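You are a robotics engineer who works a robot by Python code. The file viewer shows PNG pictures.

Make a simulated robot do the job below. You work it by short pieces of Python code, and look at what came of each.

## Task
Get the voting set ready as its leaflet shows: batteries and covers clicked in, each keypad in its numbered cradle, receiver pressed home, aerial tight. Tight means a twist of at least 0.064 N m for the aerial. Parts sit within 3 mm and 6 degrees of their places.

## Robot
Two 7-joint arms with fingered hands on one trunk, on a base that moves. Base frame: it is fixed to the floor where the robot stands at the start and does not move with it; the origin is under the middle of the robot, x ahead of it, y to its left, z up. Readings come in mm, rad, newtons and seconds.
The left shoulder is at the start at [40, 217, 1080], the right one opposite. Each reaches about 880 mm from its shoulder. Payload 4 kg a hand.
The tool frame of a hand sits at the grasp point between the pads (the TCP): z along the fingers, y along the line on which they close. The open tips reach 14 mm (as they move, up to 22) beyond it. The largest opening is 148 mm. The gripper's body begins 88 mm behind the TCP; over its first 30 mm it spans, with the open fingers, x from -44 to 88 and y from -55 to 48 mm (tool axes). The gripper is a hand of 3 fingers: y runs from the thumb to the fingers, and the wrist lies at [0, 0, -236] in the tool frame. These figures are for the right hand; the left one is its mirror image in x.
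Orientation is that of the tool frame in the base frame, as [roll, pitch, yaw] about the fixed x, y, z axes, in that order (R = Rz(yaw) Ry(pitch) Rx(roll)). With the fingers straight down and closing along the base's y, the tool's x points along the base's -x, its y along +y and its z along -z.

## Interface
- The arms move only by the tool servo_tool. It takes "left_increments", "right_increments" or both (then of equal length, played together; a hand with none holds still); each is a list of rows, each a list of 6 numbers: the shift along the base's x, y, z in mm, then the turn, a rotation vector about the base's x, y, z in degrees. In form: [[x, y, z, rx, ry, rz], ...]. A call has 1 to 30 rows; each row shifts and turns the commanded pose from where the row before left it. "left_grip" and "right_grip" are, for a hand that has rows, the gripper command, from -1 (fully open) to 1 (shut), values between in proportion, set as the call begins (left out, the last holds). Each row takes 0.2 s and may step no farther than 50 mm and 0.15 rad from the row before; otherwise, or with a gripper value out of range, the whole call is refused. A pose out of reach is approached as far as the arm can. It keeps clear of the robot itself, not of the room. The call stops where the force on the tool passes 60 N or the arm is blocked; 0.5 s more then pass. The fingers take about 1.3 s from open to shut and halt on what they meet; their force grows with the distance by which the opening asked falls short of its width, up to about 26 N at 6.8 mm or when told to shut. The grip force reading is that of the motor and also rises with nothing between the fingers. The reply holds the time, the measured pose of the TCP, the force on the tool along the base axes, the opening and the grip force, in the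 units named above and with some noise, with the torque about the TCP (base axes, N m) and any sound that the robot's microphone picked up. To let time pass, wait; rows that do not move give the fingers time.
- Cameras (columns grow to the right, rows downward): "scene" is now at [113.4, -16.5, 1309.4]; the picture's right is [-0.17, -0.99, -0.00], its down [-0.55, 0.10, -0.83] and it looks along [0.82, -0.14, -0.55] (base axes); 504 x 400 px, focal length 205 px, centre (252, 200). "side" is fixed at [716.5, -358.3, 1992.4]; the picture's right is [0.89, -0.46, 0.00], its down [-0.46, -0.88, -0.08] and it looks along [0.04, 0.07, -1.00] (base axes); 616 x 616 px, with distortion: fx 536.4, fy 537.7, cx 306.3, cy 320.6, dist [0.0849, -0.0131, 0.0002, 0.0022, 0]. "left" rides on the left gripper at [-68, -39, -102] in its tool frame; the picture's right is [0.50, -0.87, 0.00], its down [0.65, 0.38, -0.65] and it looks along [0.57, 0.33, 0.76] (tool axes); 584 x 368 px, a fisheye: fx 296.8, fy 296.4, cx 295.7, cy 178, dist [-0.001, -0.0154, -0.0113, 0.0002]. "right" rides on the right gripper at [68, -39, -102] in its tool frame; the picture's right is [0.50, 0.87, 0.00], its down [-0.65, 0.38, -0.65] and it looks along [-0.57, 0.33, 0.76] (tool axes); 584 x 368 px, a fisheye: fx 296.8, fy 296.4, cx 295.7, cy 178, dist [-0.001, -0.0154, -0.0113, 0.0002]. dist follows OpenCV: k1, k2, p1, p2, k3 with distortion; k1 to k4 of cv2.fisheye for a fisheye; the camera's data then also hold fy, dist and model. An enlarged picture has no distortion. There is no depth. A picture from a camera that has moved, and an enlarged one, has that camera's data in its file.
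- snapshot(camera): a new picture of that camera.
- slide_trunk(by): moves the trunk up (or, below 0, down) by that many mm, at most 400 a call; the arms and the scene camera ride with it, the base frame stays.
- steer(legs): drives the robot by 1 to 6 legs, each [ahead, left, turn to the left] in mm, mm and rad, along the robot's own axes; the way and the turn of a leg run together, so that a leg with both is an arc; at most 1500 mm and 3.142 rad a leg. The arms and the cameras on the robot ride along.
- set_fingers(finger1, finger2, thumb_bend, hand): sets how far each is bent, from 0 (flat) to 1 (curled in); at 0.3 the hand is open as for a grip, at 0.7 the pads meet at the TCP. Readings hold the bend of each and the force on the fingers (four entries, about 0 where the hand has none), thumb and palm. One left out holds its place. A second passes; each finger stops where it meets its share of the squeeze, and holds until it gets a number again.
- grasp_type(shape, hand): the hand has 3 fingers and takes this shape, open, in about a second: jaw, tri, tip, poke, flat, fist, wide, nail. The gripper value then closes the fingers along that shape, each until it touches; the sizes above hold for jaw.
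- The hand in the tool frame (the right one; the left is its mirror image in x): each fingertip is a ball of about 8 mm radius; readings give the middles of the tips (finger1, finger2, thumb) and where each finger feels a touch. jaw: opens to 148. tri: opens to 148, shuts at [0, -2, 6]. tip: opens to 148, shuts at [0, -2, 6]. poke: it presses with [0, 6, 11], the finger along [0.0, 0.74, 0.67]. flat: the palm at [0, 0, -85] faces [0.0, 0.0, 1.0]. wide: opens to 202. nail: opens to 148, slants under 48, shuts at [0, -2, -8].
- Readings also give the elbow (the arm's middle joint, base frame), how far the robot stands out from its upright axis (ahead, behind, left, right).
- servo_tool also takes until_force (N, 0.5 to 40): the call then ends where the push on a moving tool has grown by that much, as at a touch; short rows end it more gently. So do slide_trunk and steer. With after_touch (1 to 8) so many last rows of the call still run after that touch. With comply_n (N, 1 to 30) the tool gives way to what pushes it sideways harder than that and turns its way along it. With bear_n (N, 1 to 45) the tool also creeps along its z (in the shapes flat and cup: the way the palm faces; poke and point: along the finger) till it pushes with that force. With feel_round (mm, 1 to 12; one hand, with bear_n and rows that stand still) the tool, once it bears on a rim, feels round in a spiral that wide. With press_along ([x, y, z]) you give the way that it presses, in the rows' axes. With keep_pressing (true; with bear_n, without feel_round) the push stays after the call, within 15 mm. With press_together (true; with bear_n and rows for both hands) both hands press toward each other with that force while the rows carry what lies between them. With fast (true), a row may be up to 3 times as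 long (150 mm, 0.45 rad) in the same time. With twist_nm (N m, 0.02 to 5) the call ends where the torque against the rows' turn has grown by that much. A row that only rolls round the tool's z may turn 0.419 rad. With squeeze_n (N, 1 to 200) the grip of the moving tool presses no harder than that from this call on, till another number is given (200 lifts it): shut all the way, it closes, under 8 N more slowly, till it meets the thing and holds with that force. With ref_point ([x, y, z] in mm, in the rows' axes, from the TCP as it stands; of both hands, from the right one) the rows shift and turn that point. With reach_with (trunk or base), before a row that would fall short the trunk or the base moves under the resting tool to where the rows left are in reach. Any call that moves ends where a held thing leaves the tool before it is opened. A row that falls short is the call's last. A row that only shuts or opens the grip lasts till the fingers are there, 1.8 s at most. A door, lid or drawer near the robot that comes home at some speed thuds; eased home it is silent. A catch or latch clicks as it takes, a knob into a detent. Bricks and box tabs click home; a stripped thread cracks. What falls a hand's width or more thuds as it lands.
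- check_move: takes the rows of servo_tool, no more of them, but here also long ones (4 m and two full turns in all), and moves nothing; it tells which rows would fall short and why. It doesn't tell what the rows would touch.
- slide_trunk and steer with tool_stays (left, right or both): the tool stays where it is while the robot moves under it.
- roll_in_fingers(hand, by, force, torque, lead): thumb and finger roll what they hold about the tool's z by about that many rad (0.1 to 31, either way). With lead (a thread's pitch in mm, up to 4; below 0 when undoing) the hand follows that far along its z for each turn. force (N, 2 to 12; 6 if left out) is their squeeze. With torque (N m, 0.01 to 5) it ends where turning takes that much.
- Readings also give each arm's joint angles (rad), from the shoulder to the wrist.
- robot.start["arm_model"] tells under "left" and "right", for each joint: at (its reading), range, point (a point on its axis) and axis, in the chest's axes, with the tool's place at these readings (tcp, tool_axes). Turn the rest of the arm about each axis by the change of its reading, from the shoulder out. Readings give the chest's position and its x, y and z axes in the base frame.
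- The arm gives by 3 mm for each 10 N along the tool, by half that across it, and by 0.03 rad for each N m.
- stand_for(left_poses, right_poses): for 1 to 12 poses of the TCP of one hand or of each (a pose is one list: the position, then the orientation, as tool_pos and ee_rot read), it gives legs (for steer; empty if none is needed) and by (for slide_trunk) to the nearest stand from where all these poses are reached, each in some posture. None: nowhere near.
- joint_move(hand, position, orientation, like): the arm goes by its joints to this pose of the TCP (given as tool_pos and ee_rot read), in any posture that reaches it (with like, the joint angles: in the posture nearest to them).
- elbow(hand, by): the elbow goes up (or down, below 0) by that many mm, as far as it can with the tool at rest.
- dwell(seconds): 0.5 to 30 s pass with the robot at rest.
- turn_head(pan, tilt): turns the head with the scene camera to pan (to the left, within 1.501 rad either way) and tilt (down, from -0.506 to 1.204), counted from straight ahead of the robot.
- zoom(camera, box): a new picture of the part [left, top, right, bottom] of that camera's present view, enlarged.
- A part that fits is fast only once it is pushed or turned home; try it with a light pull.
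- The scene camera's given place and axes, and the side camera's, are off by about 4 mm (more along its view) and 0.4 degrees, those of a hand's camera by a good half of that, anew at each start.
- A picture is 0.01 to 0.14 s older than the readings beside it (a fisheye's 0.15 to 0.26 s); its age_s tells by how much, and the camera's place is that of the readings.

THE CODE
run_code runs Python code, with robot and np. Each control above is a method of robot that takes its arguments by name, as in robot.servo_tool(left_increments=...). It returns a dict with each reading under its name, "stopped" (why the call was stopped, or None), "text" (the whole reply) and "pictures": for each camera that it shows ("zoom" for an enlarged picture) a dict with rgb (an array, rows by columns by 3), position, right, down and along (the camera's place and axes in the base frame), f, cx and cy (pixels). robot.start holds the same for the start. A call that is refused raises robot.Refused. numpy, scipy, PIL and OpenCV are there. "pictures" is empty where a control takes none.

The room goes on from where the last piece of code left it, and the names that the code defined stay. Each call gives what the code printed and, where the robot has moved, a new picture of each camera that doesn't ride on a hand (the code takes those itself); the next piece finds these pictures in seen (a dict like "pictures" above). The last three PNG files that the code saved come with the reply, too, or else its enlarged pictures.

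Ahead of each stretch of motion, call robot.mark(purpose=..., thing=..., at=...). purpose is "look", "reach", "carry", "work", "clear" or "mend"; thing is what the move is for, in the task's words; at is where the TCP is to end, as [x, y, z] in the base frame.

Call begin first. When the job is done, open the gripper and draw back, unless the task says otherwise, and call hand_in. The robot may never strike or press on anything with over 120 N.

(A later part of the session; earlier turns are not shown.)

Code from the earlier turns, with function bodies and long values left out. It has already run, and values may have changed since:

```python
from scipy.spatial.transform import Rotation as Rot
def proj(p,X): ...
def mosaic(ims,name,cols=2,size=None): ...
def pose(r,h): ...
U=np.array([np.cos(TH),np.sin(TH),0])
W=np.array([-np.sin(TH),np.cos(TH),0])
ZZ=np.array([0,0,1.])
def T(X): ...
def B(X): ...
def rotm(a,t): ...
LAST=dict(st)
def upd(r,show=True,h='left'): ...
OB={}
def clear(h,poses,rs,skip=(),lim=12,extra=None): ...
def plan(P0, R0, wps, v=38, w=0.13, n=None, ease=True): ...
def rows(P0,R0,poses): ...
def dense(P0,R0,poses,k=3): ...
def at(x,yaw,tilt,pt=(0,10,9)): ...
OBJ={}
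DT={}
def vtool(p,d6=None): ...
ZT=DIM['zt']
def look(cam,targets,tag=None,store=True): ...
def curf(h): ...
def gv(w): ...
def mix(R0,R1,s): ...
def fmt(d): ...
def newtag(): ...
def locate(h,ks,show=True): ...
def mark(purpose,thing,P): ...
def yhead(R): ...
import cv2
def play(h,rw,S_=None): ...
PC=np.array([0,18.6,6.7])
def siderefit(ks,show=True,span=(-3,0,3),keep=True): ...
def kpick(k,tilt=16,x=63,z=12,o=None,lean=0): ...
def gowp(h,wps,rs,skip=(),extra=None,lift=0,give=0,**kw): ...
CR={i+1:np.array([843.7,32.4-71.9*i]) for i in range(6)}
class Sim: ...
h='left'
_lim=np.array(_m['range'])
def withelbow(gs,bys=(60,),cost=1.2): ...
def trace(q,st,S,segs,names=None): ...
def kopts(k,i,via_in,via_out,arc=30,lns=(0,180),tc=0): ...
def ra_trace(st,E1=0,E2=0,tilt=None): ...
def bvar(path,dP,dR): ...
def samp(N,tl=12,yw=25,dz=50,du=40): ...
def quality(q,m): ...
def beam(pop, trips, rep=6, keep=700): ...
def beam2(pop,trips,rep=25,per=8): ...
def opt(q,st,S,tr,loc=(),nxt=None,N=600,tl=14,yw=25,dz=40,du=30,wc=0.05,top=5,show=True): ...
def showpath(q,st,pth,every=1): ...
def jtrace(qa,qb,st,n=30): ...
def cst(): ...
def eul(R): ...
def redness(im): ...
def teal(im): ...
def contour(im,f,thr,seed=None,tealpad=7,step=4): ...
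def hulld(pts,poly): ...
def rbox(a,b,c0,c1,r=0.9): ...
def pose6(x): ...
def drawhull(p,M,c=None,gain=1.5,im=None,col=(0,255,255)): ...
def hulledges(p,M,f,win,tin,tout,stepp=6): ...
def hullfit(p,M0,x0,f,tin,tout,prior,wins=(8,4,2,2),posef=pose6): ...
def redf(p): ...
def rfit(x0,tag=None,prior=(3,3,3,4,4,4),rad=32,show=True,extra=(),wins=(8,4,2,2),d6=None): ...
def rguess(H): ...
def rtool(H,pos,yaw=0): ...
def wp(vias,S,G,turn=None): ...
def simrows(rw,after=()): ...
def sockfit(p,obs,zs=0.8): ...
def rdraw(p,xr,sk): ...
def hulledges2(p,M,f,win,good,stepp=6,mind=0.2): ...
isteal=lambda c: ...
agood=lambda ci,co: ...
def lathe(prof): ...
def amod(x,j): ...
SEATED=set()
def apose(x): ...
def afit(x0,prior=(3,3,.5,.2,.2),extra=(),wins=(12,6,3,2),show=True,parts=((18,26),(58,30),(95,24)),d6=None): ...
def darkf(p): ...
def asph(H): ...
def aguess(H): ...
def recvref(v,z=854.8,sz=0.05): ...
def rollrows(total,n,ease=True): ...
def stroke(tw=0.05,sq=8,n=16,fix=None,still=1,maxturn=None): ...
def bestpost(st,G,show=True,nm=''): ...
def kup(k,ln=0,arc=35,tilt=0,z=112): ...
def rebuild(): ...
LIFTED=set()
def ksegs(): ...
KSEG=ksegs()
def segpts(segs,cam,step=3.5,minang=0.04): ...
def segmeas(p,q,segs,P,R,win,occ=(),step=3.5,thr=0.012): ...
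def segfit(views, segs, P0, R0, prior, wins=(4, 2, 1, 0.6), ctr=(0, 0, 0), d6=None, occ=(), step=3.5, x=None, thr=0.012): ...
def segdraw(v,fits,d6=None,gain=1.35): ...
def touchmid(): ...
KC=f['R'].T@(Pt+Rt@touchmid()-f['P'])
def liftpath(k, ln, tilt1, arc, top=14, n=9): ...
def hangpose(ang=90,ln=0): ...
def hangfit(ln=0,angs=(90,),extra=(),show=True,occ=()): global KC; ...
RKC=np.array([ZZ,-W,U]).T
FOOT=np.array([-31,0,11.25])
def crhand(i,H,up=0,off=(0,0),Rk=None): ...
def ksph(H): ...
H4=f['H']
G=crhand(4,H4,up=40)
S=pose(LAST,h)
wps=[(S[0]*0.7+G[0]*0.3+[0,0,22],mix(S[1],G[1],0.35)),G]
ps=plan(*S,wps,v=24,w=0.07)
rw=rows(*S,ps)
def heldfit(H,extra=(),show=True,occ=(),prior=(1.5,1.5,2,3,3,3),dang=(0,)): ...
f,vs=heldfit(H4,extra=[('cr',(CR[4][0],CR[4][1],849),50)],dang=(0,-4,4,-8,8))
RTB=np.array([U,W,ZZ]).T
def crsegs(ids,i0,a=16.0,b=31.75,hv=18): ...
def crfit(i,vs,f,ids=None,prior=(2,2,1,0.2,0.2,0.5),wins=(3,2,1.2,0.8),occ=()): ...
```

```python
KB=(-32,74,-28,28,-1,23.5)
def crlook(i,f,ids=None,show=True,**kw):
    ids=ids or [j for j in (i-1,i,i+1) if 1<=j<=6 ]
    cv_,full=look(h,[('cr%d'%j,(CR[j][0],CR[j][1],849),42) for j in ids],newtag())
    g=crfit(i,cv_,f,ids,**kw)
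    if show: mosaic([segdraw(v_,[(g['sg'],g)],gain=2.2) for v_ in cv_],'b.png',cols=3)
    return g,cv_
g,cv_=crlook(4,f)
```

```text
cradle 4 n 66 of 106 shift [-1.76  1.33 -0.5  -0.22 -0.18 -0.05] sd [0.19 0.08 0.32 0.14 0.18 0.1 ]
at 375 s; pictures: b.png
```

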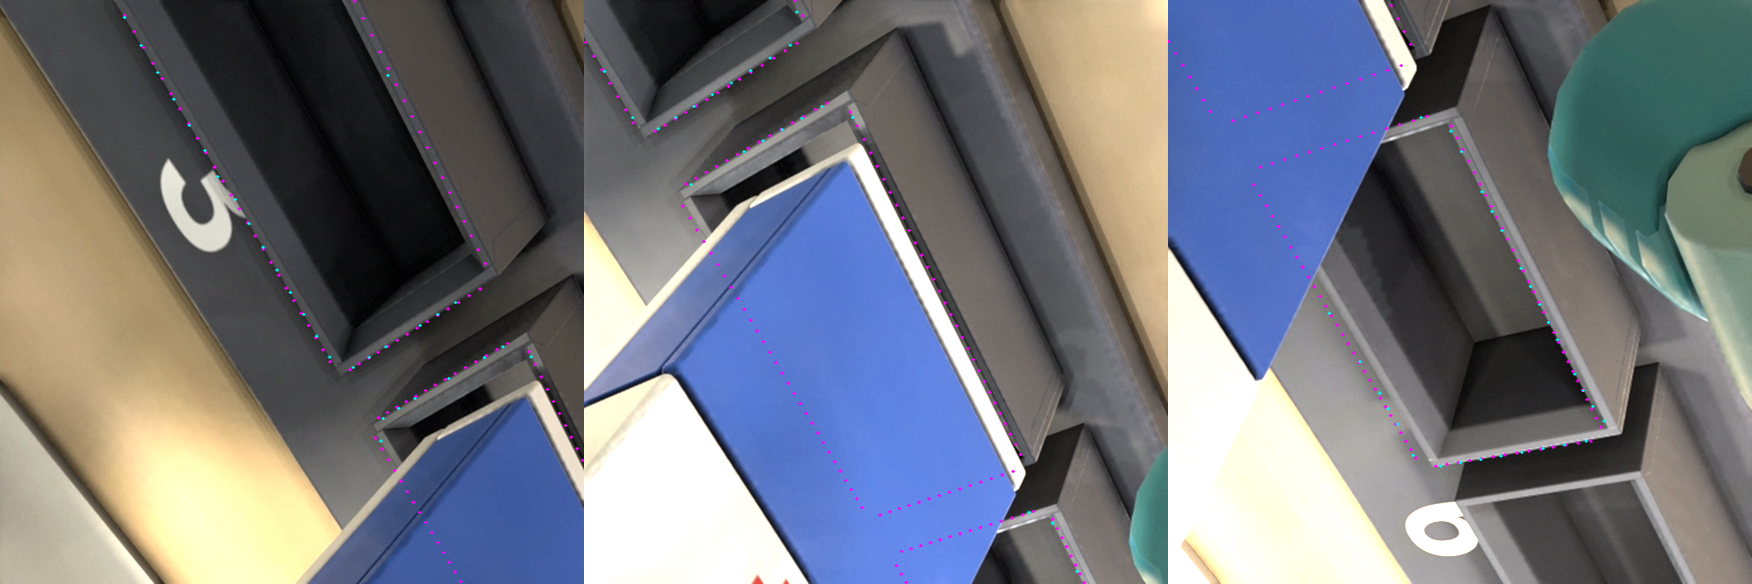

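```python
def insrows(i,f,sh,over=1.15,zs=(856,852.5,848,843,838,833,829,826.5,824.5,823,821.5,820,818.5),k=2):
    # straighten the held keypad about its pinch and lower it into cradle i (sh: cradle offset seen by the hand camera)
    Pt,Rt=f['S']; out=[]; dR=RKC@f['R'].T; rv=Rot.from_matrix(dR).as_rotvec(); ex=rotm(W,(over-1)*(rv@W)); pc=Pt+Rt@touchmid(); kc=f['R'].T@(pc-f['P']); pt=Rt.T@(pc-Pt)
    R1=ex@dR@Rt; c1=B([CR[i][0]+sh[0],CR[i][1]+sh[1],0])+RKC@(kc-FOOT)
    for n,z in enumerate(zs):
        s=min(1,(n+1.25)/k) if n<k-1 else 1; R=mix(Rt,R1,s); c=c1+[0,0,z]; c[:2]=pc[:2]+(c[:2]-pc[:2])*s; out.append((c-R@pt,R))
    return rows(Pt,Rt,out),out
rw,ps=insrows(4,f,(-0.9,1.3))
print(np.round(rw,1)); print(T(ps[-1][0]), clear(h,ps,curf(h)))
mark('carry','keypad 4',ps[-3][0])
r=upd(robot.servo_tool(left_increments=rw,until_force=2.5)); print(r['text'][:400])
f,vs=heldfit(f['H'],dang=(0,-3,3))
```

```text
[[-2.4 -0.3 -6.9  1.5  2.9 -0.3]
 [-1.5 -0.2 -4.2  0.9  1.7 -0.2]
 [ 0.   0.  -4.5  0.   0.   0. ]
 [ 0.   0.  -5.   0.   0.   0. ]
 [ 0.   0.  -5.   0.   0.   0. ]
 [ 0.   0.  -5.   0.   0.   0. ]
 [ 0.   0.  -4.   0.   0.   0. ]
 [ 0.   0.  -2.5  0.   0.   0. ]
 [ 0.   0.  -2.   0.   0.   0. ]
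 [ 0.   0.  -1.5  0.   0.   0. ]
 [ 0.   0.  -1.5  0.   0.   0. ]
 [ 0.   0.  -1.5  0.   0.   0. ]
 [ 0.   0.  -1.5  0.   0.   0. ]]
[ 865.25 -188.62  903.87] {}
t 378.6 stop stopped in row 13 (left hand): the force on the tool changed by as much as was asked; the commanded pose now lies on the row's line, as far along as the tool got | left tcp [ 864.   -189.95  909.4 ] y-heading 179.1 tilt 26.0 F [ 0.61 -0.18  1.5 ] w 58.4 gf 3.6
   q [1.388, 0.808, -1.96, 0.447, -1.698, 2.053, -0.309] elb [ 708. -116. 1205.] bend [0.52, 0.57, 0.5] ff [3.4, 3.2, 0.0, 0.0, 0.0, 0.0] tips [[-35.9, 18.4, 7.1], [26.9, 18.1, 5.9], [-0.7, -46.0, 5.7]]
   extra {'left_touch': [[-33.0, 18.4, 6.8], [20.8, 18.2, 6.0], None], "left joints allow a turn about the tool's z of": [2.618, -3.316], 'stopped in row 13 (left hand)': "the force on the tool changed by as much as was asked; the commanded pose now lies on the row's line, as far along as the tool got"}
time: 378.6
left_tool_pos: [730.8, -498.5, 909.4]
left_ee_rot: [2.69, 0.038, -1.987]
left_ft_force: [0.5, -0.4, 1.5]
left_ft_torque: [0.02, 0.01, 0.0]
left_width: 58.4
left_grasp_force: 3.6
left_shape: fingers
left_bend: [0.52, 0.57, 0.5]
left_finger forces: [3.4, 3.2, 0.0, 0.0, 0.0, 0.0]
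left_fingertips: [[-35.9, 18.4, 7.1], [26.9, 18.1, 5.9], [-0.7, -46.0, 5.7]]
left_touch: [[-33.0, 18.4, 6.8], 
[111, 116, 81] of 260 foot [ 831.6 -187.   823.5] lean (u,w) deg [8.6 2.7] keys face 181.4 contact [57.9  0.5 11.8] sd [0.28 0.14 0.23 0.13 0.12 0.18]
at 379 s; pictures: scene, side, a.png
```

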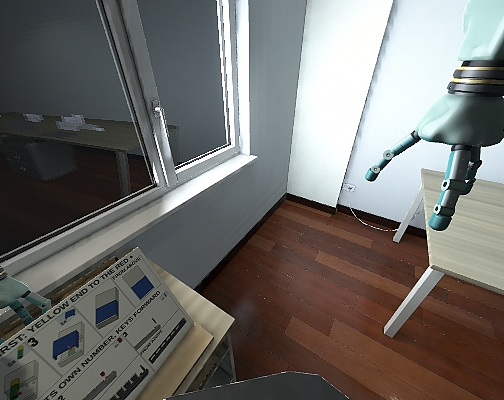

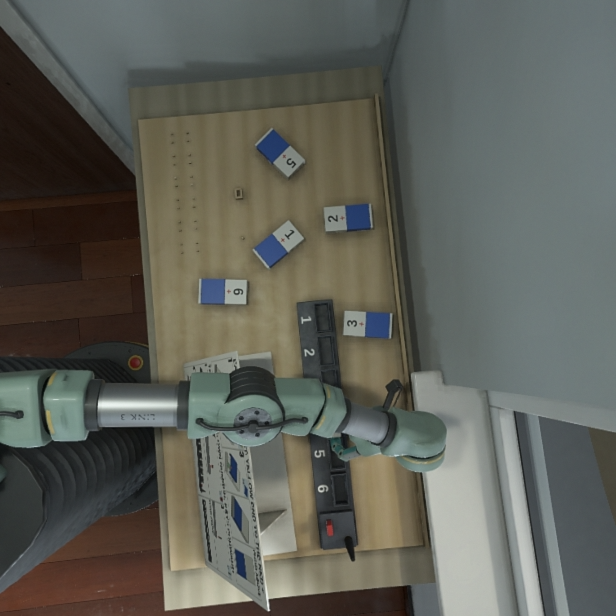

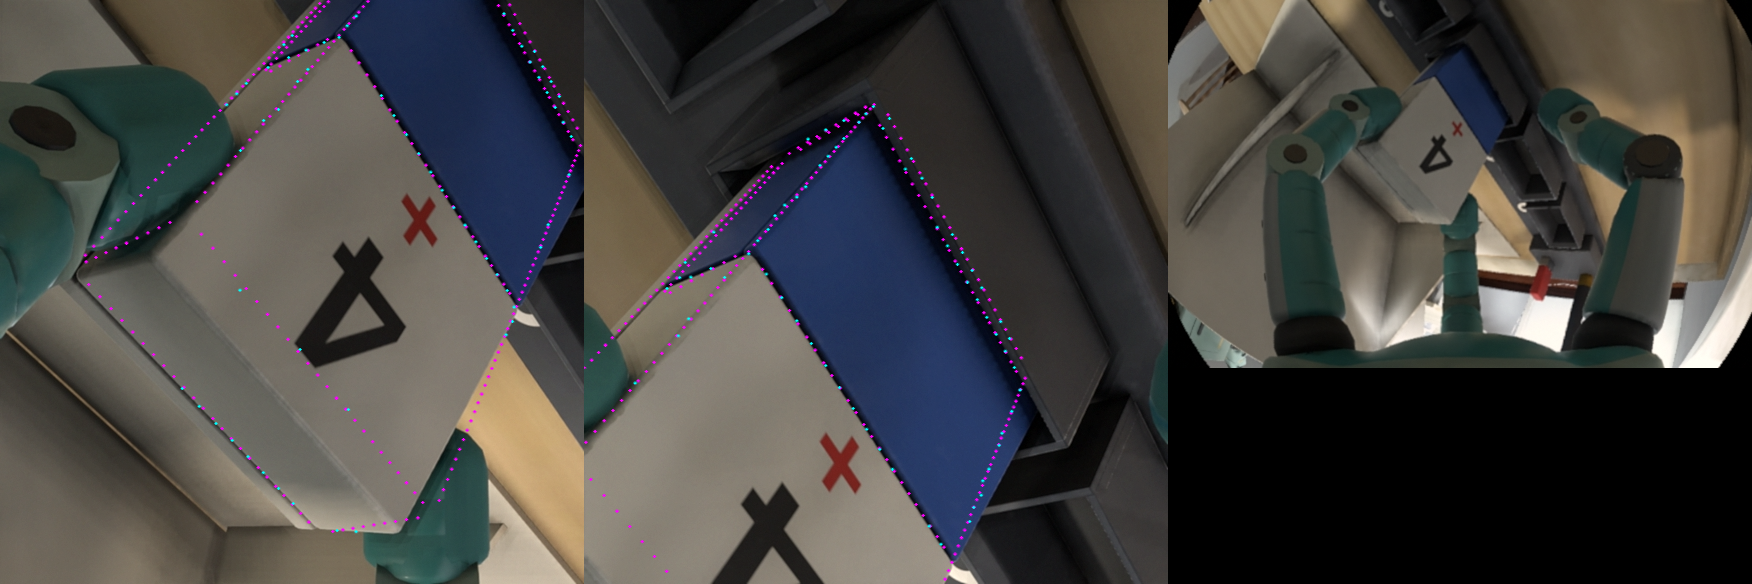

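```python
def crocc(i,sh=(0,0)): 
    P=B([CR[i][0]+sh[0],CR[i][1]+sh[1],849.2]); return [(P,RTB,(12,16.5,-32,32,-30,0.3)),(P,RTB,(-16.5,-12,-32,32,-30,0.3)),(P,RTB,(-16,16,27.7,32,-30,0.3)),(P,RTB,(-16,16,-32,-27.7,-30,0.3)),(P,RTB,(-16,16,-32,32,-30,-1))]
def seatfit(i,sh=(0,0),ups=(0,2,4),show=True,leans=(0,)):
    P0=B([CR[i][0]+sh[0],CR[i][1]+sh[1],821.7])-RKC@FOOT
    vs,full=look(h,[('kt',T(P0+RKC@[55,0,14]),42),('kb',T(P0+RKC@[10,0,14]),42)],newtag()); fs=[]
    oc=crocc(i,sh)+[(B([CR[j][0],CR[j][1],821.7])-RKC@FOOT,RKC,KB) for j in SEATED if j!=i]
    for up in ups:
        for ln in leans:
            Ra=rotm(W,np.radians(ln))@RKC; fs.append(segfit(vs,KSEG,P0+[0,0,up]+RKC@[-10,0,11]-Ra@[-10,0,11],Ra,(1.5,1.5,2,1,2,1.5),ctr=(-10,0,11),wins=(3,2,1.2,0.8,0.6),occ=oc))
    f=max(fs,key=lambda f:f['n']); R=f['R']; up=T(R[:,0]); ky=T(-R[:,2]); f['foot']=T(f['P']+R@FOOT); f['top']=T(f['P']+R@[73,0,11.25]); Pt,Rt=vtool(vs[0],None); f['S']=(Pt,Rt); f['H']=(Rt.T@(f['P']-Pt),Rt.T@R)
    print([g['n'] for g in fs],'of',f['vis'],'foot',f['foot'].round(1),'top',f['top'].round(1),'lean',np.degrees(up[:2]).round(1),'keys face %.1f'%(np.degrees(np.arctan2(ky[1],ky[0]))%360),'sd',f['sd'].round(2))
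    if show: mosaic([segdraw(v_,[(KSEG,f)]) for v_ in vs]+[full],'a.png',cols=3)
    return f,vs
f,vs=seatfit(4,(-0.9,1.3),leans=(0,-2,2))
g,cv_=crlook(4,f)
print(cst())
```

```text
[77, 80, 66, 94, 96, 82, 86, 87, 89] of 173 foot [ 842.6 -183.3  824.1] top [ 842.6 -182.9  928.1] lean [0.  0.2] keys face 179.7 sd [0.2  0.12 0.18 0.17 0.24 0.21]
cradle 4 n 101 of 143 shift [-1.7  -0.14 -0.56 -0.49 -0.56  0.25] sd [0.19 0.1  0.25 0.12 0.17 0.11]
[ 163.09 -200.86  -47.6  1262.  ]
at 379 s; pictures: a.png, b.png
```

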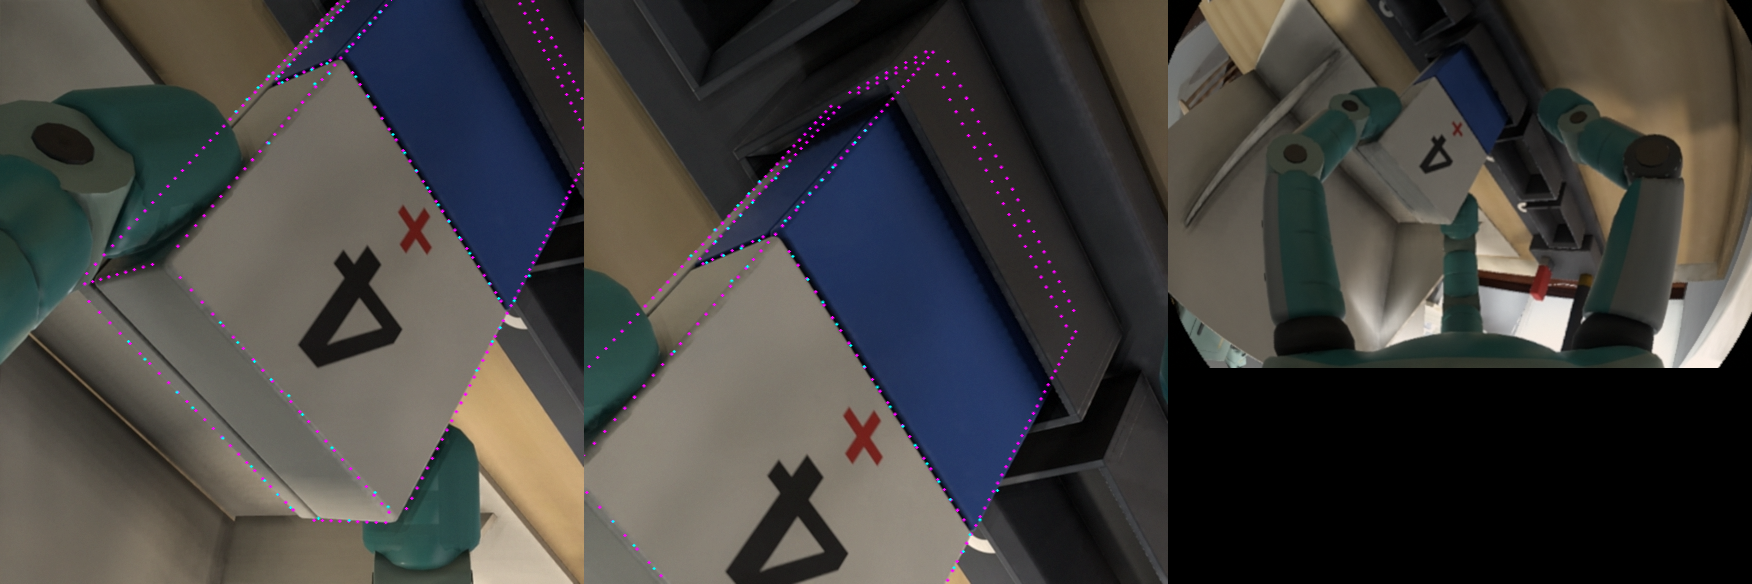

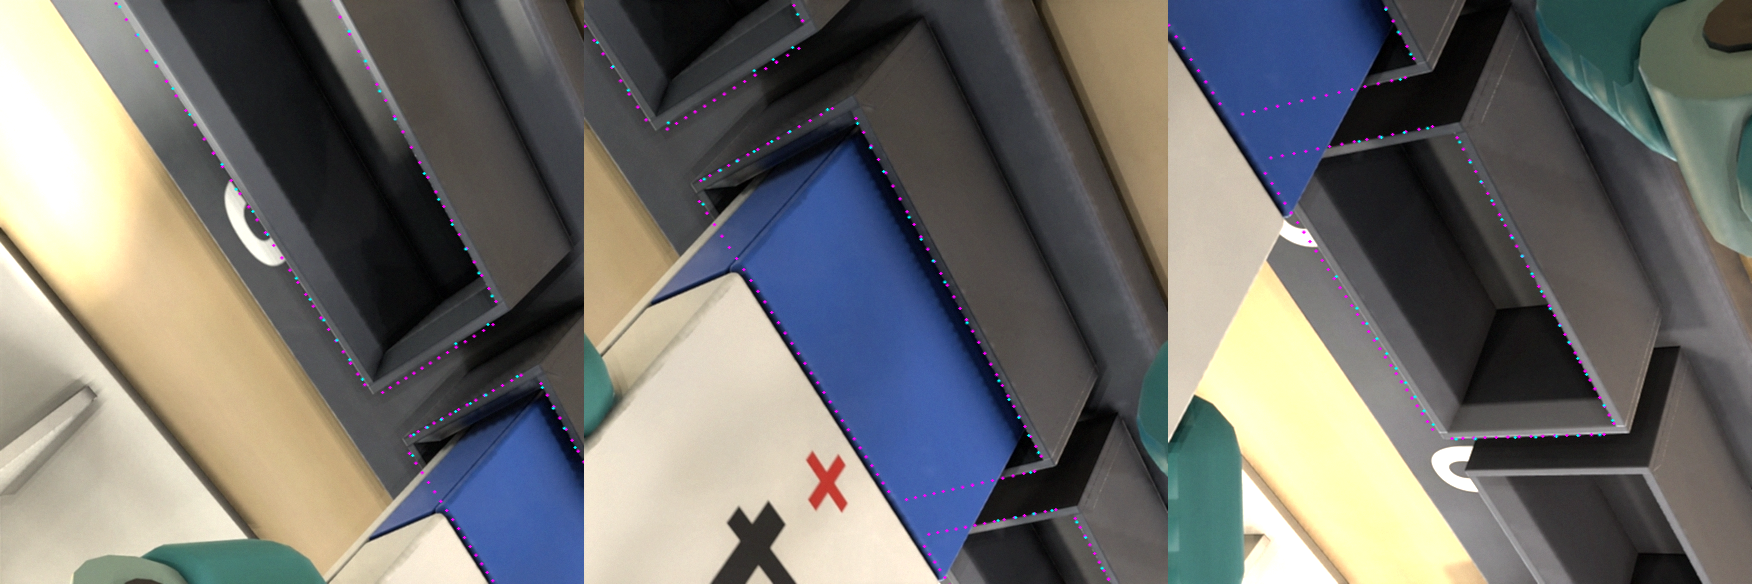

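```python
vz,full=look(h,[('c5',(CR[5][0]-6,CR[5][1]-20,838),24),('c3',(CR[3][0]-6,CR[3][1]-12,838),26)],newtag())
ims=[]
for v_,j in zip(vz,(5,3)):
    im=np.clip((v_['rgb']/255.)**0.6*330,0,255).astype(np.uint8); im=cv2.resize(im,None,fx=1.5,fy=1.5,interpolation=cv2.INTER_CUBIC)
    c=np.array([CR[j][0]-0.9,CR[j][1]-0.1])
    for z,col in ((821.2,(255,0,0)),(823.6,(0,255,0))):
        X=[(c[0]-11.8,c[1]+y,z) for y in np.arange(-27.5,28,3)]+[(c[0]+x,c[1]-27.5,z) for x in np.arange(-11.8,12,2)]
        for x in proj(v_,np.array([B(x) for x in X])): cv2.circle(im,tuple(int(t) for t in np.round(((x+0.5)*1.5-0.5)*8)),10,col,-1,cv2.LINE_AA,3)
    X=[(c[0]-11.8,c[1]-27.5,z) for z in np.arange(822,845,2)]+[(c[0]+a,c[1]+b,848.7) for a in (-16,16) for b in (-31.75,31.75)]
    for x in proj(v_,np.array([B(x) for x in X])): cv2.circle(im,tuple(int(t) for t in np.round(((x+0.5)*1.5-0.5)*8)),12,(0,255,255),-1,cv2.LINE_AA,3)
    ims.append(im)
from PIL import Image
Image.fromarray(np.hstack(ims)).save('a.png')
```

```text
at 379 s; pictures: a.png
```

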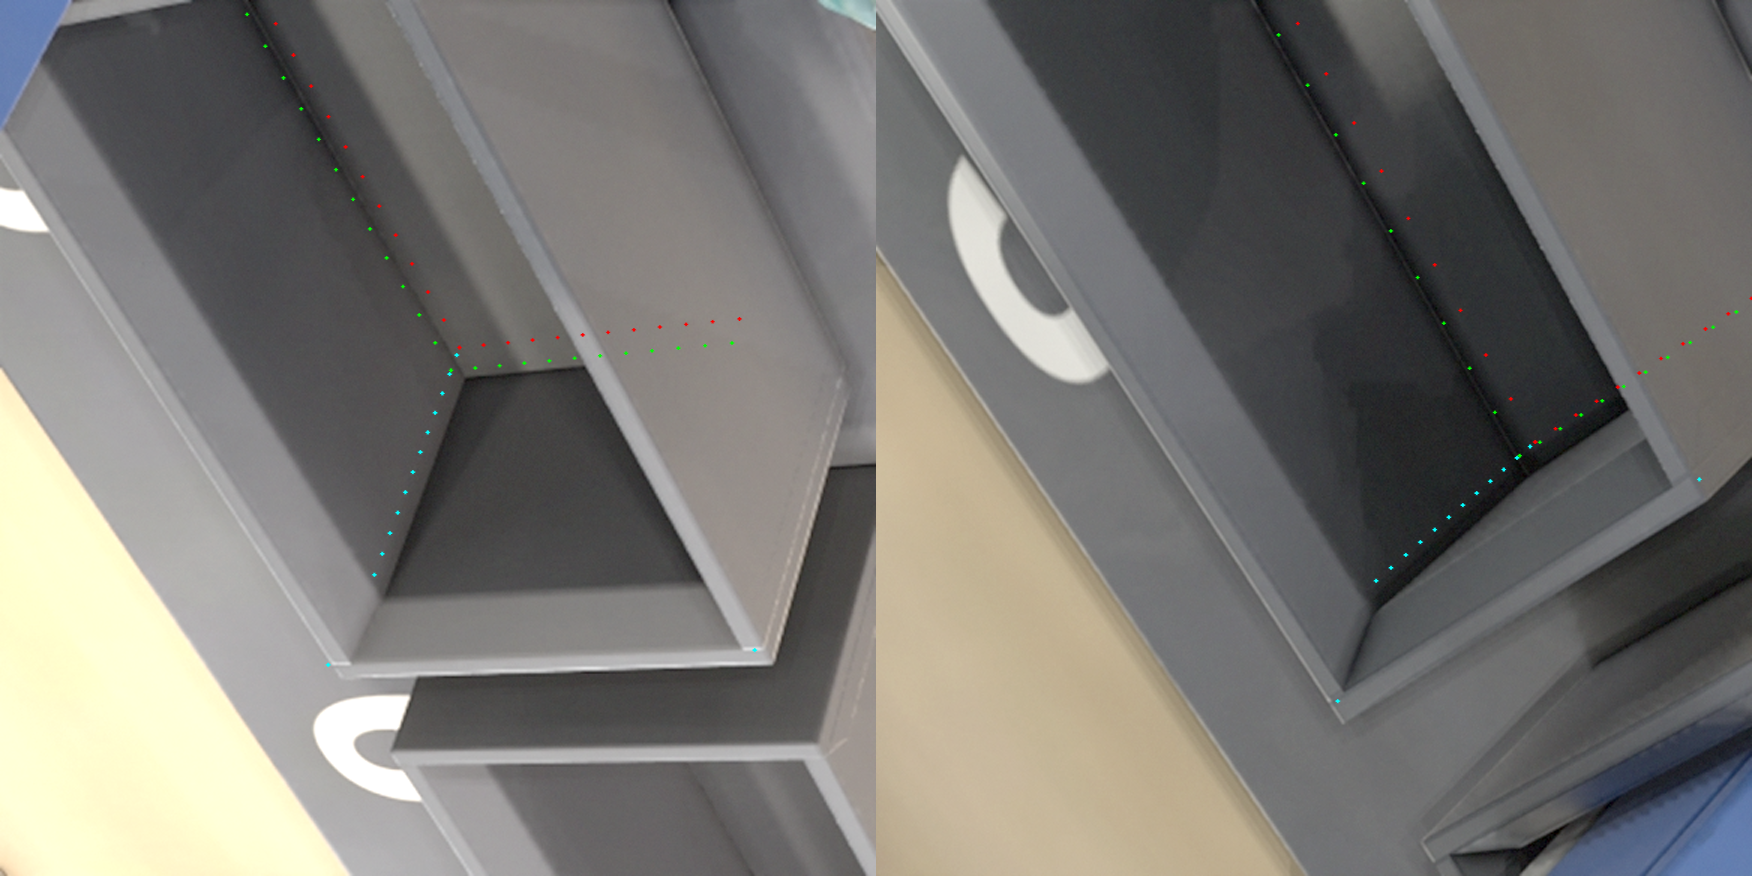

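```python
ZF=823.7
siderefit(['k1','k2','k3','k5','k6'],show=False)
def crp(i,tr,ln,up=0,du=0):
    # tr: lean of the wrist toward the robot; ln as at the pick
    return at((CR[i][0]+du,CR[i][1],ZF+94+up),180 if ln==0 else 0,tr if ln==0 else -tr,PC)
def hangp(k,ln,th,arc=45,z=102):
    o=OBJ[k]; a_=np.radians(o[2]); return at((o[0]+(63-arc)*np.cos(a_),o[1]+(63-arc)*np.sin(a_),ZT+z),o[2]+ln,th if ln==0 else -th,PC)
SA=cst(); SB=np.array([166,-80,-52,1262.])
for nm,st in (('A',SA),('B',SB)):
    print('==',nm)
    for i in (6,5,3,1):
        for ln in (0,180):
            for tr in (0,-12):
                bestpost(st,crp(i,tr,ln,up=38),nm='cr%d ln%d tr%d'%(i,ln,tr))
    for k in ('k6','k5','k3','k2','k1'):
        for ln in (0,180):
            bestpost(st,kpick(k,26 if ln==0 else 5,lean=ln),nm='%s ln%d pick'%(k,ln)); bestpost(st,hangp(k,ln,28),nm='%s ln%d hang'%(k,ln))
```

```text
k1 [746.27 190.89  34.08] moved [0.07 0.89 0.28] 38
k2 [943.53 246.28 179.06] moved [-0.04 -0.02 -0.01] 37
k3 [961.19   5.47 170.8 ] moved [ 0.01 -0.02 -0.01] 44
k5 [772.78 422.02 309.93] moved [ 1.58 -3.18 -1.87] 46
k6 [612.96 112.91 353.09] moved [0.01 0.01 0.01] 46
== A
   cr6 ln0 tr0 [ 1.48  0.87 -1.63  1.15 -2.1   1.72  0.59] mg 0.77 lf 158 [ 713.  -94. 1238.]
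   cr6 ln0 tr-12 [ 1.49  0.74 -1.72  0.76 -1.89  1.85  0.24] mg 0.43 lf 155 [ 708. -142. 1236.]
   cr6 ln180 tr0 [ 1.48  0.93 -1.64  1.36 -2.12  1.71 -2.4 ] mg 0.60 lf 157 [ 714.  -74. 1239.]
   cr6 ln180 tr-12 [ 1.59  0.83 -1.87  1.06 -1.77  1.73 -2.66] mg 0.34 lf 175 [ 713. -108. 1259.]
   cr5 ln0 tr0 [ 1.46  1.06 -1.61  1.32 -2.11  1.71  0.57] mg 0.75 lf 159 [ 709.  -25. 1239.]
   cr5 ln0 tr-12 [ 1.5   0.95 -1.72  1.   -1.9   1.82  0.28] mg 0.84 lf 162 [ 714.  -66. 1241.]
   cr5 ln180 tr0 [ 1.46  1.12 -1.62  1.51 -2.13  1.71 -2.43] mg 0.57 lf 157 [ 706.   -6. 1240.]
   cr5 ln180 tr-12 [ 1.54  1.03 -1.76  1.24 -1.89  1.78 -2.68] mg 0.32 lf 170 [ 712.  -36. 1251.]
   cr3 ln0 tr0 [ 1.57  1.39 -1.79  1.48 -2.03  1.62  0.44] mg 0.78 lf 169 [ 674.   87. 1256.]
   cr3 ln0 tr-12 [ 1.47  1.27 -1.69  1.18 -1.95  1.84  0.14] mg 0.87 lf 167 [ 690.   49. 1245.]
   cr3 ln180 tr0 [ 1.64  1.45 -1.86  1.66 -2.06  1.61 -2.58] mg 0.42 lf 161 [ 662.  107. 1259.]
   cr3 ln180 tr-12 [ 1.54  1.36 -1.76  1.4  -1.95  1.81 -2.86] mg 0.15 lf 171 [ 678.   78. 1254.]
   cr1 ln0 tr0 [ 1.6   1.64 -1.81  1.42 -2.03  1.63  0.12] mg 0.75 lf 198 [ 622.  163. 1255.]
   cr1 ln0 tr-12 [ 1.63  1.49 -1.92  1.11 -1.92  1.82 -0.15] mg 0.64 lf 202 [ 655.  119. 1256.]
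   cr1 ln180 tr0 [ 1.53  1.73 -1.75  1.6  -2.05  1.62 -2.92] mg 0.09 lf 186 [ 599.  186. 1258.]
   cr1 ln180 tr-12 [-0.77  2.21 -0.6   1.34 -0.45  1.04  2.77] mg 0.23 lf 225 [ 679.    6. 1393.]
   k6 ln0 pick [ 2.46  2.16 -2.53  1.58 -2.73  2.36  2.66] mg 0.04 lf 149 [ 512.  204. 1101.]
   k6 ln0 hang [ 2.08  2.14 -2.16  1.86 -2.61  2.51  2.71] mg 0.26 lf 147 [ 489.  242. 1162.]
   k6 ln180 pick [ 1.19  1.91 -2.1   1.93 -2.11  0.75  0.7 ] mg 0.47 lf 136 [ 545.  227. 1284.]
   k6 ln180 hang [ 1.45  1.87 -1.99  1.72 -1.91  1.77 -0.07] mg 0.58 lf 151 [ 555.  222. 1260.]
   k5 ln0 pick none
   k5 ln0 hang none
   k5 ln180 pick none
   k5 ln180 hang none
   k3 ln0 pick [ 0.3   1.54 -1.03  1.47 -2.17  0.59  0.81] mg 0.69 lf 122 [ 634.  146. 1233.]
   k3 ln0 hang [ 1.7   1.61 -2.13  1.44 -2.08  0.87  0.47] mg 0.44 lf 162 [ 628.  156. 1248.]
   k3 ln180 pick [ 0.24  1.11 -0.1   1.   -2.62  1.89  2.74] mg 0.24 lf 102 [ 635.   87. 1109.]
   k3 ln180 hang [ 1.29  1.66 -1.81  1.57 -2.17  0.79 -2.49] mg 0.51 lf 142 [ 616.  169. 1256.]
   k2 ln0 pick [ 0.76  1.64 -2.01  1.02 -0.06  0.33 -0.95] mg 0.56 lf 249 [ 614.  171. 1251.]
   k2 ln0 hang [ 1.52  1.8  -2.09  0.99 -1.36  0.73 -0.3 ] mg 0.48 lf 281 [ 576.  206. 1250.]
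   k2 ln180 pick none
   k2 ln180 hang [ 0.46  1.79 -1.61  1.15 -0.31  0.34  2.41] mg 0.59 lf 278 [ 600.  182. 1307.]
   k1 ln0 pick none
   k1 ln0 hang [ 1.5   1.73 -2.14  0.86 -1.51  1.89  2.93] mg 0.07 lf 275 [ 594.  190. 1249.]
   k1 ln180 pick [ 1.13  1.71 -2.14  1.13 -1.19  0.78  0.38] mg 0.43 lf 250 [ 597.  188. 1259.]
   k1 ln180 hang none
== B
   cr6 ln0 tr0 [ 1.52  0.63 -1.74  0.79 -1.97  1.68  0.55] mg 0.47 lf 159 [ 703. -102. 1242.]
   cr6 ln0 tr-12 none
   cr6 ln180 tr0 [ 1.49  0.71 -1.65  1.05 -2.09  1.72 -2.41] mg 0.59 lf 155 [ 711.  -75. 1237.]
   cr6 ln180 tr-12 [ 1.53  0.58 -1.83  0.66 -1.76  1.81 -2.77] mg 0.24 lf 159 [ 696. -119. 1244.]
   cr5 ln0 tr0 [ 1.48  0.87 -1.63  1.11 -2.09  1.72  0.63] mg 0.77 lf 160 [ 723.  -16. 1237.]
   cr5 ln0 tr-12 [ 1.49  0.74 -1.72  0.71 -1.88  1.85  0.27] mg 0.36 lf 156 [ 714.  -64. 1235.]
   cr5 ln180 tr0 [ 1.48  0.92 -1.64  1.32 -2.11  1.71 -2.36] mg 0.65 lf 161 [ 725.    2. 1239.]
   cr5 ln180 tr-12 [ 1.58  0.83 -1.87  1.03 -1.76  1.73 -2.63] mg 0.38 lf 177 [ 722.  -30. 1257.]
   cr3 ln0 tr0 [ 1.57  1.24 -1.78  1.45 -2.03  1.62  0.62] mg 0.78 lf 183 [ 714.  118. 1256.]
   cr3 ln0 tr-12 [ 1.49  1.15 -1.72  1.15 -1.91  1.8   0.32] mg 0.85 lf 184 [ 721.   84. 1245.]
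   cr3 ln180 tr0 [ 1.59  1.29 -1.82  1.63 -2.06  1.61 -2.38] mg 0.62 lf 171 [ 709.  135. 1259.]
   cr3 ln180 tr-12 [ 1.55  1.22 -1.77  1.37 -1.9   1.77 -2.66] mg 0.34 lf 185 [ 716.  110. 1254.]
   cr1 ln0 tr0 [ 1.9   1.56 -2.12  1.54 -2.04  1.62  0.4 ] mg 0.45 lf 215 [ 668.  224. 1257.]
   cr1 ln0 tr-12 [ 1.37  1.45 -1.59  1.26 -1.97  1.83  0.12] mg 0.89 lf 227 [ 688.  188. 1247.]
   cr1 ln180 tr0 [ 1.38  1.63 -1.61  1.72 -2.07  1.61 -2.62] mg 0.38 lf 194 [ 654.  244. 1260.]
   cr1 ln180 tr-12 [ 1.52  1.53 -1.74  1.47 -1.96  1.81 -2.89] mg 0.12 lf 220 [ 673.  215. 1255.]
   k6 ln0 pick [ 1.59  1.65 -2.35  1.75 -1.72  1.34 -2.8 ] mg 0.21 lf 151 [ 642.  258. 1241.]
   k6 ln0 hang [ 1.48  1.87 -1.96  2.04 -1.89  1.73 -2.8 ] mg 0.21 lf 147 [ 590.  310. 1258.]
   k6 ln180 pick [ 1.22  1.79 -2.08  2.11 -2.39  0.93  1.11] mg 0.47 lf 136 [ 612.  291. 1266.]
   k6 ln180 hang [ 1.61  1.8  -2.09  1.89 -1.89  1.73  0.27] mg 0.47 lf 151 [ 609.  293. 1245.]
   k5 ln0 pick [ 0.92  1.5  -2.17  0.76 -1.28  1.25  1.91] mg 0.40 lf 272 [ 663.  226. 1219.]
   k5 ln0 hang [ 1.5   1.85 -2.07  1.04 -2.15  1.74  1.85] mg 0.49 lf 335 [ 594.  307. 1253.]
   k5 ln180 pick [ 0.42  1.64 -1.92  0.92 -0.21  0.83 -1.78] mg 0.65 lf 306 [ 643.  258. 1256.]
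   k5 ln180 hang [ 1.36  1.73 -2.1   0.96 -1.93  1.61 -1.22] mg 0.46 lf 318 [ 625.  278. 1254.]
   k3 ln0 pick [ 1.45  1.45 -2.19  1.58 -2.41  0.74  1.18] mg 0.37 lf 137 [ 684.  194. 1237.]
   k3 ln0 hang [ 1.65  1.51 -2.08  1.56 -2.28  0.98  0.79] mg 0.49 lf 176 [ 675.  212. 1252.]
   k3 ln180 pick [ 1.51  1.25 -2.29  1.14 -1.46  1.12 -2.97] mg 0.03 lf 174 [ 710.  129. 1235.]
   k3 ln180 hang [ 0.03  1.55 -0.49  1.68 -2.41  1.   -2.24] mg 0.45 lf 149 [ 664.  229. 1243.]
   k2 ln0 pick [ 0.99  1.74 -2.02  1.42 -1.93  0.26  0.91] mg 0.55 lf 295 [ 624.  280. 1271.]
   k2 ln0 hang [ 1.45  1.88 -1.96  1.4  -1.92  0.76  0.36] mg 0.61 lf 316 [ 587.  313. 1261.]
   k2 ln180 pick [ 0.47  1.56 -1.39  0.94 -1.23  1.11  2.87] mg 0.13 lf 283 [ 660.  234. 1234.]
   k2 ln180 hang [ 1.25  1.91 -1.93  1.52 -1.96  0.59 -2.55] mg 0.45 lf 303 [ 580.  318. 1283.]
   k1 ln0 pick [ 2.82  2.09 -2.5   0.87 -2.71  2.31  2.9 ] mg 0.06 lf 272 [ 599.  249. 1098.]
   k1 ln0 hang [ 1.48  1.85 -1.98  1.31 -1.55  1.72 -2.87] mg 0.13 lf 325 [ 595.  306. 1257.]
   k1 ln180 pick [ 1.18  1.78 -2.04  1.48 -1.69  0.81  0.97] mg 0.52 lf 278 [ 614.  289. 1269.]
   k1 ln180 hang [ 1.39  1.74 -2.05  1.08 -1.39  1.69  0.1 ] mg 0.51 lf 318 [ 625.  278. 1255.]
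at 379 s; pictures: 1225_zoom.png, 1226_zoom.png, 1227_zoom.png
```

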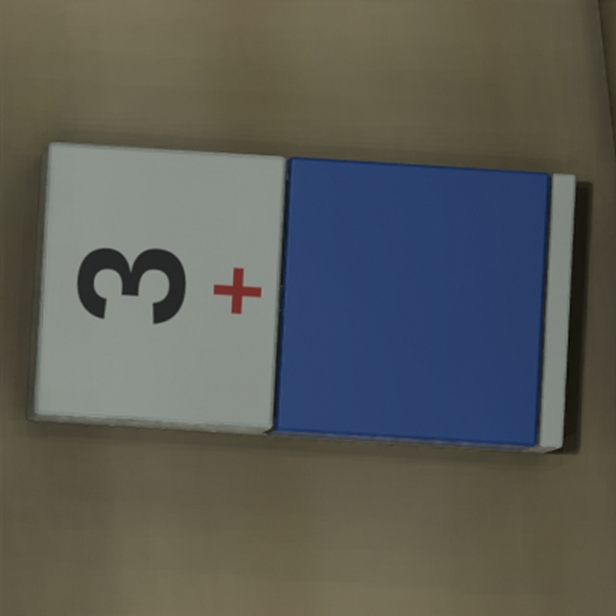

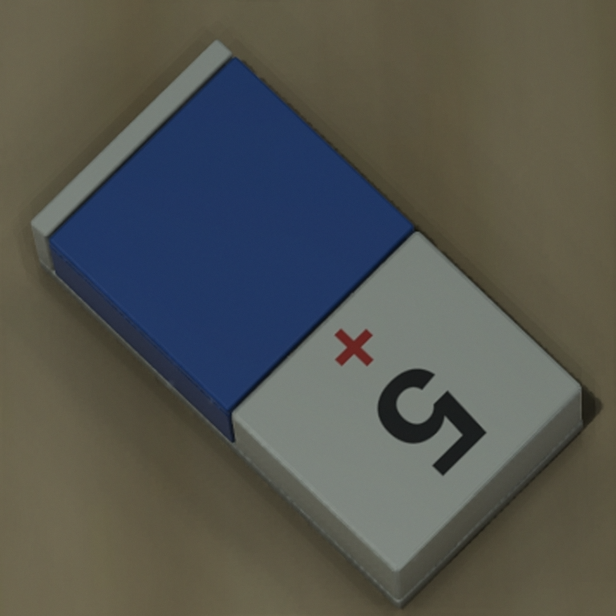

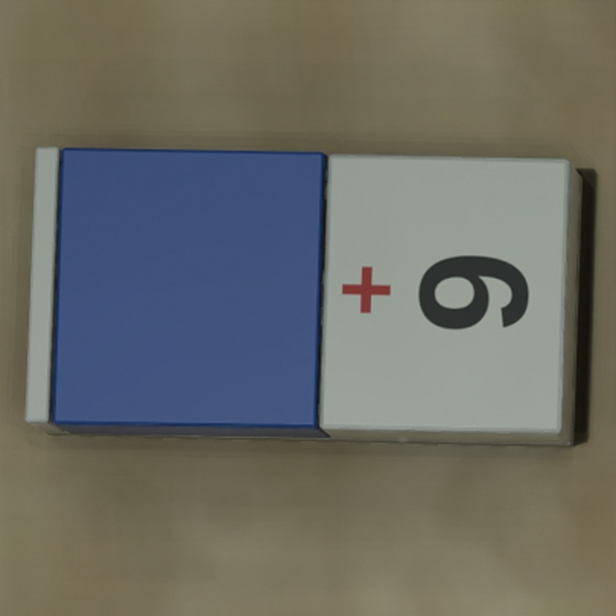

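```python
SEATED.append(4) if isinstance(SEATED,list) else SEATED.add(4)
LIFTED.discard('k4'); rebuild()
def seatboxes():
    for i in SEATED: OB['seat%d'%i]=(np.array([CR[i][0],CR[i][1],ZF+52]),np.array([11.25,27,52.]),np.eye(3))
seatboxes(); print([n for n in OB if n.startswith(('seat','k4'))])
S=pose(LAST,h); Gp=kpick('k6',4,lean=180); G=(Gp[0]+[0,0,34],Gp[1])
S1=(S[0]+B([3,0,42]),S[1])
wps=[(S[0]+B([1,0,18]),S[1])]+wp([(850,-150,968),(790,-20,940),(715,85,885)],S1,G)
wps=[wps[0],S1]+wps[1:]
ps=plan(*S,wps,v=40,w=0.12); rw=[[0,0,0.8,0,0,0]]+rows(S[0]+[0,0,0.8],S[1],ps)
print(len(rw)); print(clear(h,dense(*S,ps),[46,46,46])); print(robot.check_move(left_increments=rw)['text'][:200])
q,Se=simrows(rw,after=[(Gp,[],None),(hangp('k6',180,28),[],None),(crp(6,0,180,up=38),[(790,20,960),(890,-100,965),(890,-250,965)],-173),(crp(6,0,180),[],None)])
print(clear(h,[Gp],[46,46,46]))
```

```text
['seat4']
13
{'seat4': (-2.5, 0, 1)}
every row is in reach
left fingertips at the last pose, as now bent (base frame): [[683.0, -123.0, 857.0], [653.0, -178.0, 858.0], [722.0, -185.0, 863.0]]
  sim [ 1.64  2.09 -2.17  1.97 -2.23  1.23  0.35] e1 lf110 mg0.24 ew258 [ 484.  258. 1233.]
   0      [ 1.71  2.06 -2.32  1.91 -2.24  1.13  0.4 ] e0 lf135 mg0.24 sp0.08 [ 495.  252. 1220.]
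   1      [ 1.45  1.87 -1.99  1.72 -1.91  1.77 -0.07] e0 lf134 mg0.32 sp0.11 [ 555.  222. 1260.]
   2      [ 1.5   0.93 -1.68  1.36 -2.09  1.68 -2.39] e0 lf138 mg0.52 sp0.09 [ 714.  -75. 1244.]
   3      [ 1.42  0.91 -1.67  1.33 -2.08  1.6  -2.36] e0 lf136 mg0.63 sp0.04 [ 712.  -79. 1224.]
{'table': (4.4, 0, 0), 'k6h': (3.7, 0, 1), 'k6all': (3.7, 0, 1)}
at 379 s; pictures: scene, side
```

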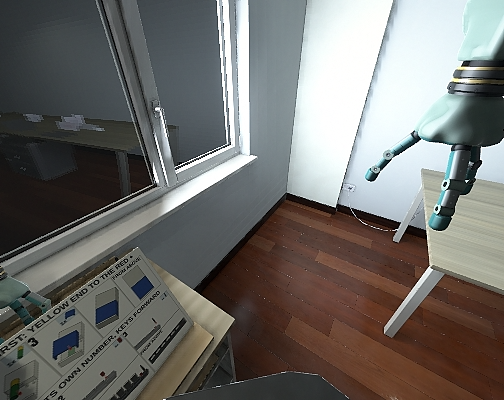

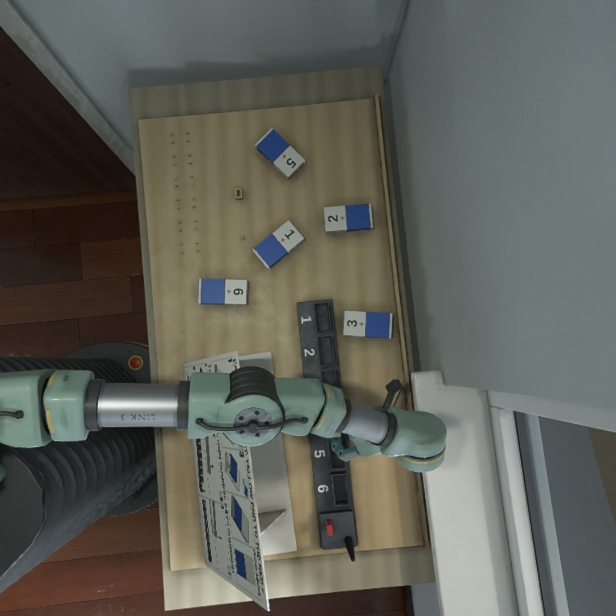

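```python
S0=(S[0]+B([0,2,0.8]),S[1]); S1=(S[0]+B([3,5,42]),S[1])
wps=[(S[0]+B([1,4.5,14]),S[1]),S1]+wp([(852,-140,970),(790,-20,940),(715,85,885)],S1,G)
ps=plan(*S0,wps,v=40,w=0.12); rw=rows(*S,[S0]+ps)
dn=dense(*S0,ps); print(len(rw),[fmt(clear(h,dn[j:j+3],[46,46,46],lim=20)) for j in range(0,21,3)])
mark('clear','keypad 4',S1[0])
k_=3
r=upd(robot.servo_tool(left_increments=rw[:k_],left_grip=gv(76))) if False else None
```

```text
13 [{'seat4': 0.4}, {'seat4': 10.9}, {}, {}, {}, {}, {}]
at 379 s; pictures: none, as the robot has not moved
```

```python
ps1=[S0,(S[0]+B([0.5,4.5,8]),S[1]),(S[0]+B([2,5,26]),S[1]),S1]
mark('clear','keypad 4',S1[0])
r=upd(robot.servo_tool(left_increments=rows(*S,ps1),left_grip=gv(76),squeeze_n=11))
f,vs=seatfit(4,(-0.9,0),ups=(2,),leans=(0,-2,2)); Image.open('a.png').save('b.png')
ok=abs(f['foot'][2]-824)<2.5
if ok:
    S1=pose(LAST,h); ps=plan(*S1,wp([(852,-140,968),(790,-20,940),(715,85,885)],S1,G),v=42,w=0.12); rw=rows(*S1,ps)
    print(len(rw),clear(h,dense(*S1,ps),[46,46,46],lim=15))
    mark('reach','keypad 6',G[0]); r=upd(robot.servo_tool(left_increments=rw))
    Sv=locate(h,['k6']); print(T(Sv[0]),DT[max(DT)] if False else '')
```

```text
t 381.0 stop None | left tcp [ 866.66 -185.86  950.6 ] y-heading 179.0 tilt 25.9 F [-0.32 -0.02 -0.8 ] w 74.7 gf 0.1
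   q [1.508, 0.881, -1.99, 0.593, -1.745, 2.1, -0.26] elb [ 717.  -91. 1236.] bend [0.51, 0.56, 0.49] ff [2.3, 2.4, 0.1, 0.0, 0.0, 0.0] tips [[-38.2, 19.4, 8.1], [28.4, 19.9, 6.2], [-0.7, -46.0, 5.7]]
   extra {'left_touch': [[-32.0, 19.0, 7.4], [22.1, 20.5, 5.9], None], "left joints allow a turn about the tool's z of": [2.618, -3.316]}
[111, 90, 90] of 267 foot [ 851.  -183.9  826.2] top [ 840.2 -182.6  929.6] lean [-6.   0.7] keys face 182.5 sd [0.15 0.16 0.29 0.13 0.13 0.19]
11 {}
t 384.5 stop None | left tcp [693.58 102.06 866.  ] y-heading 173.2 tilt 4.1 F [-1.32 -0.21 -0.8 ] w 74.3 gf 0.0
   q [1.646, 2.112, -2.159, 1.991, -2.241, 1.248, 0.347] elb [ 482.  257. 1230.] bend [0.52, 0.56, 0.49] ff [3.1, 3.2, 0.1, 0.0, 0.0, 0.1] tips [[-37.3, 18.6, 6.8], [28.3, 18.5, 6.1], [-0.7, -46.0, 5.7]]
   extra {'left_touch': [[-31.6, 19.1, 6.9], [22.3, 18.8, 5.3], None], "left joints allow a turn about the tool's z of": [5.061, -3.316]}
tfix [-0.25 -0.29  1.09] [-0.    0.   -0.02] [('k6', 16, 0.06)]
[692.21 102.21 864.89]
at 384 s; pictures: scene, side, b.png, a.png
```

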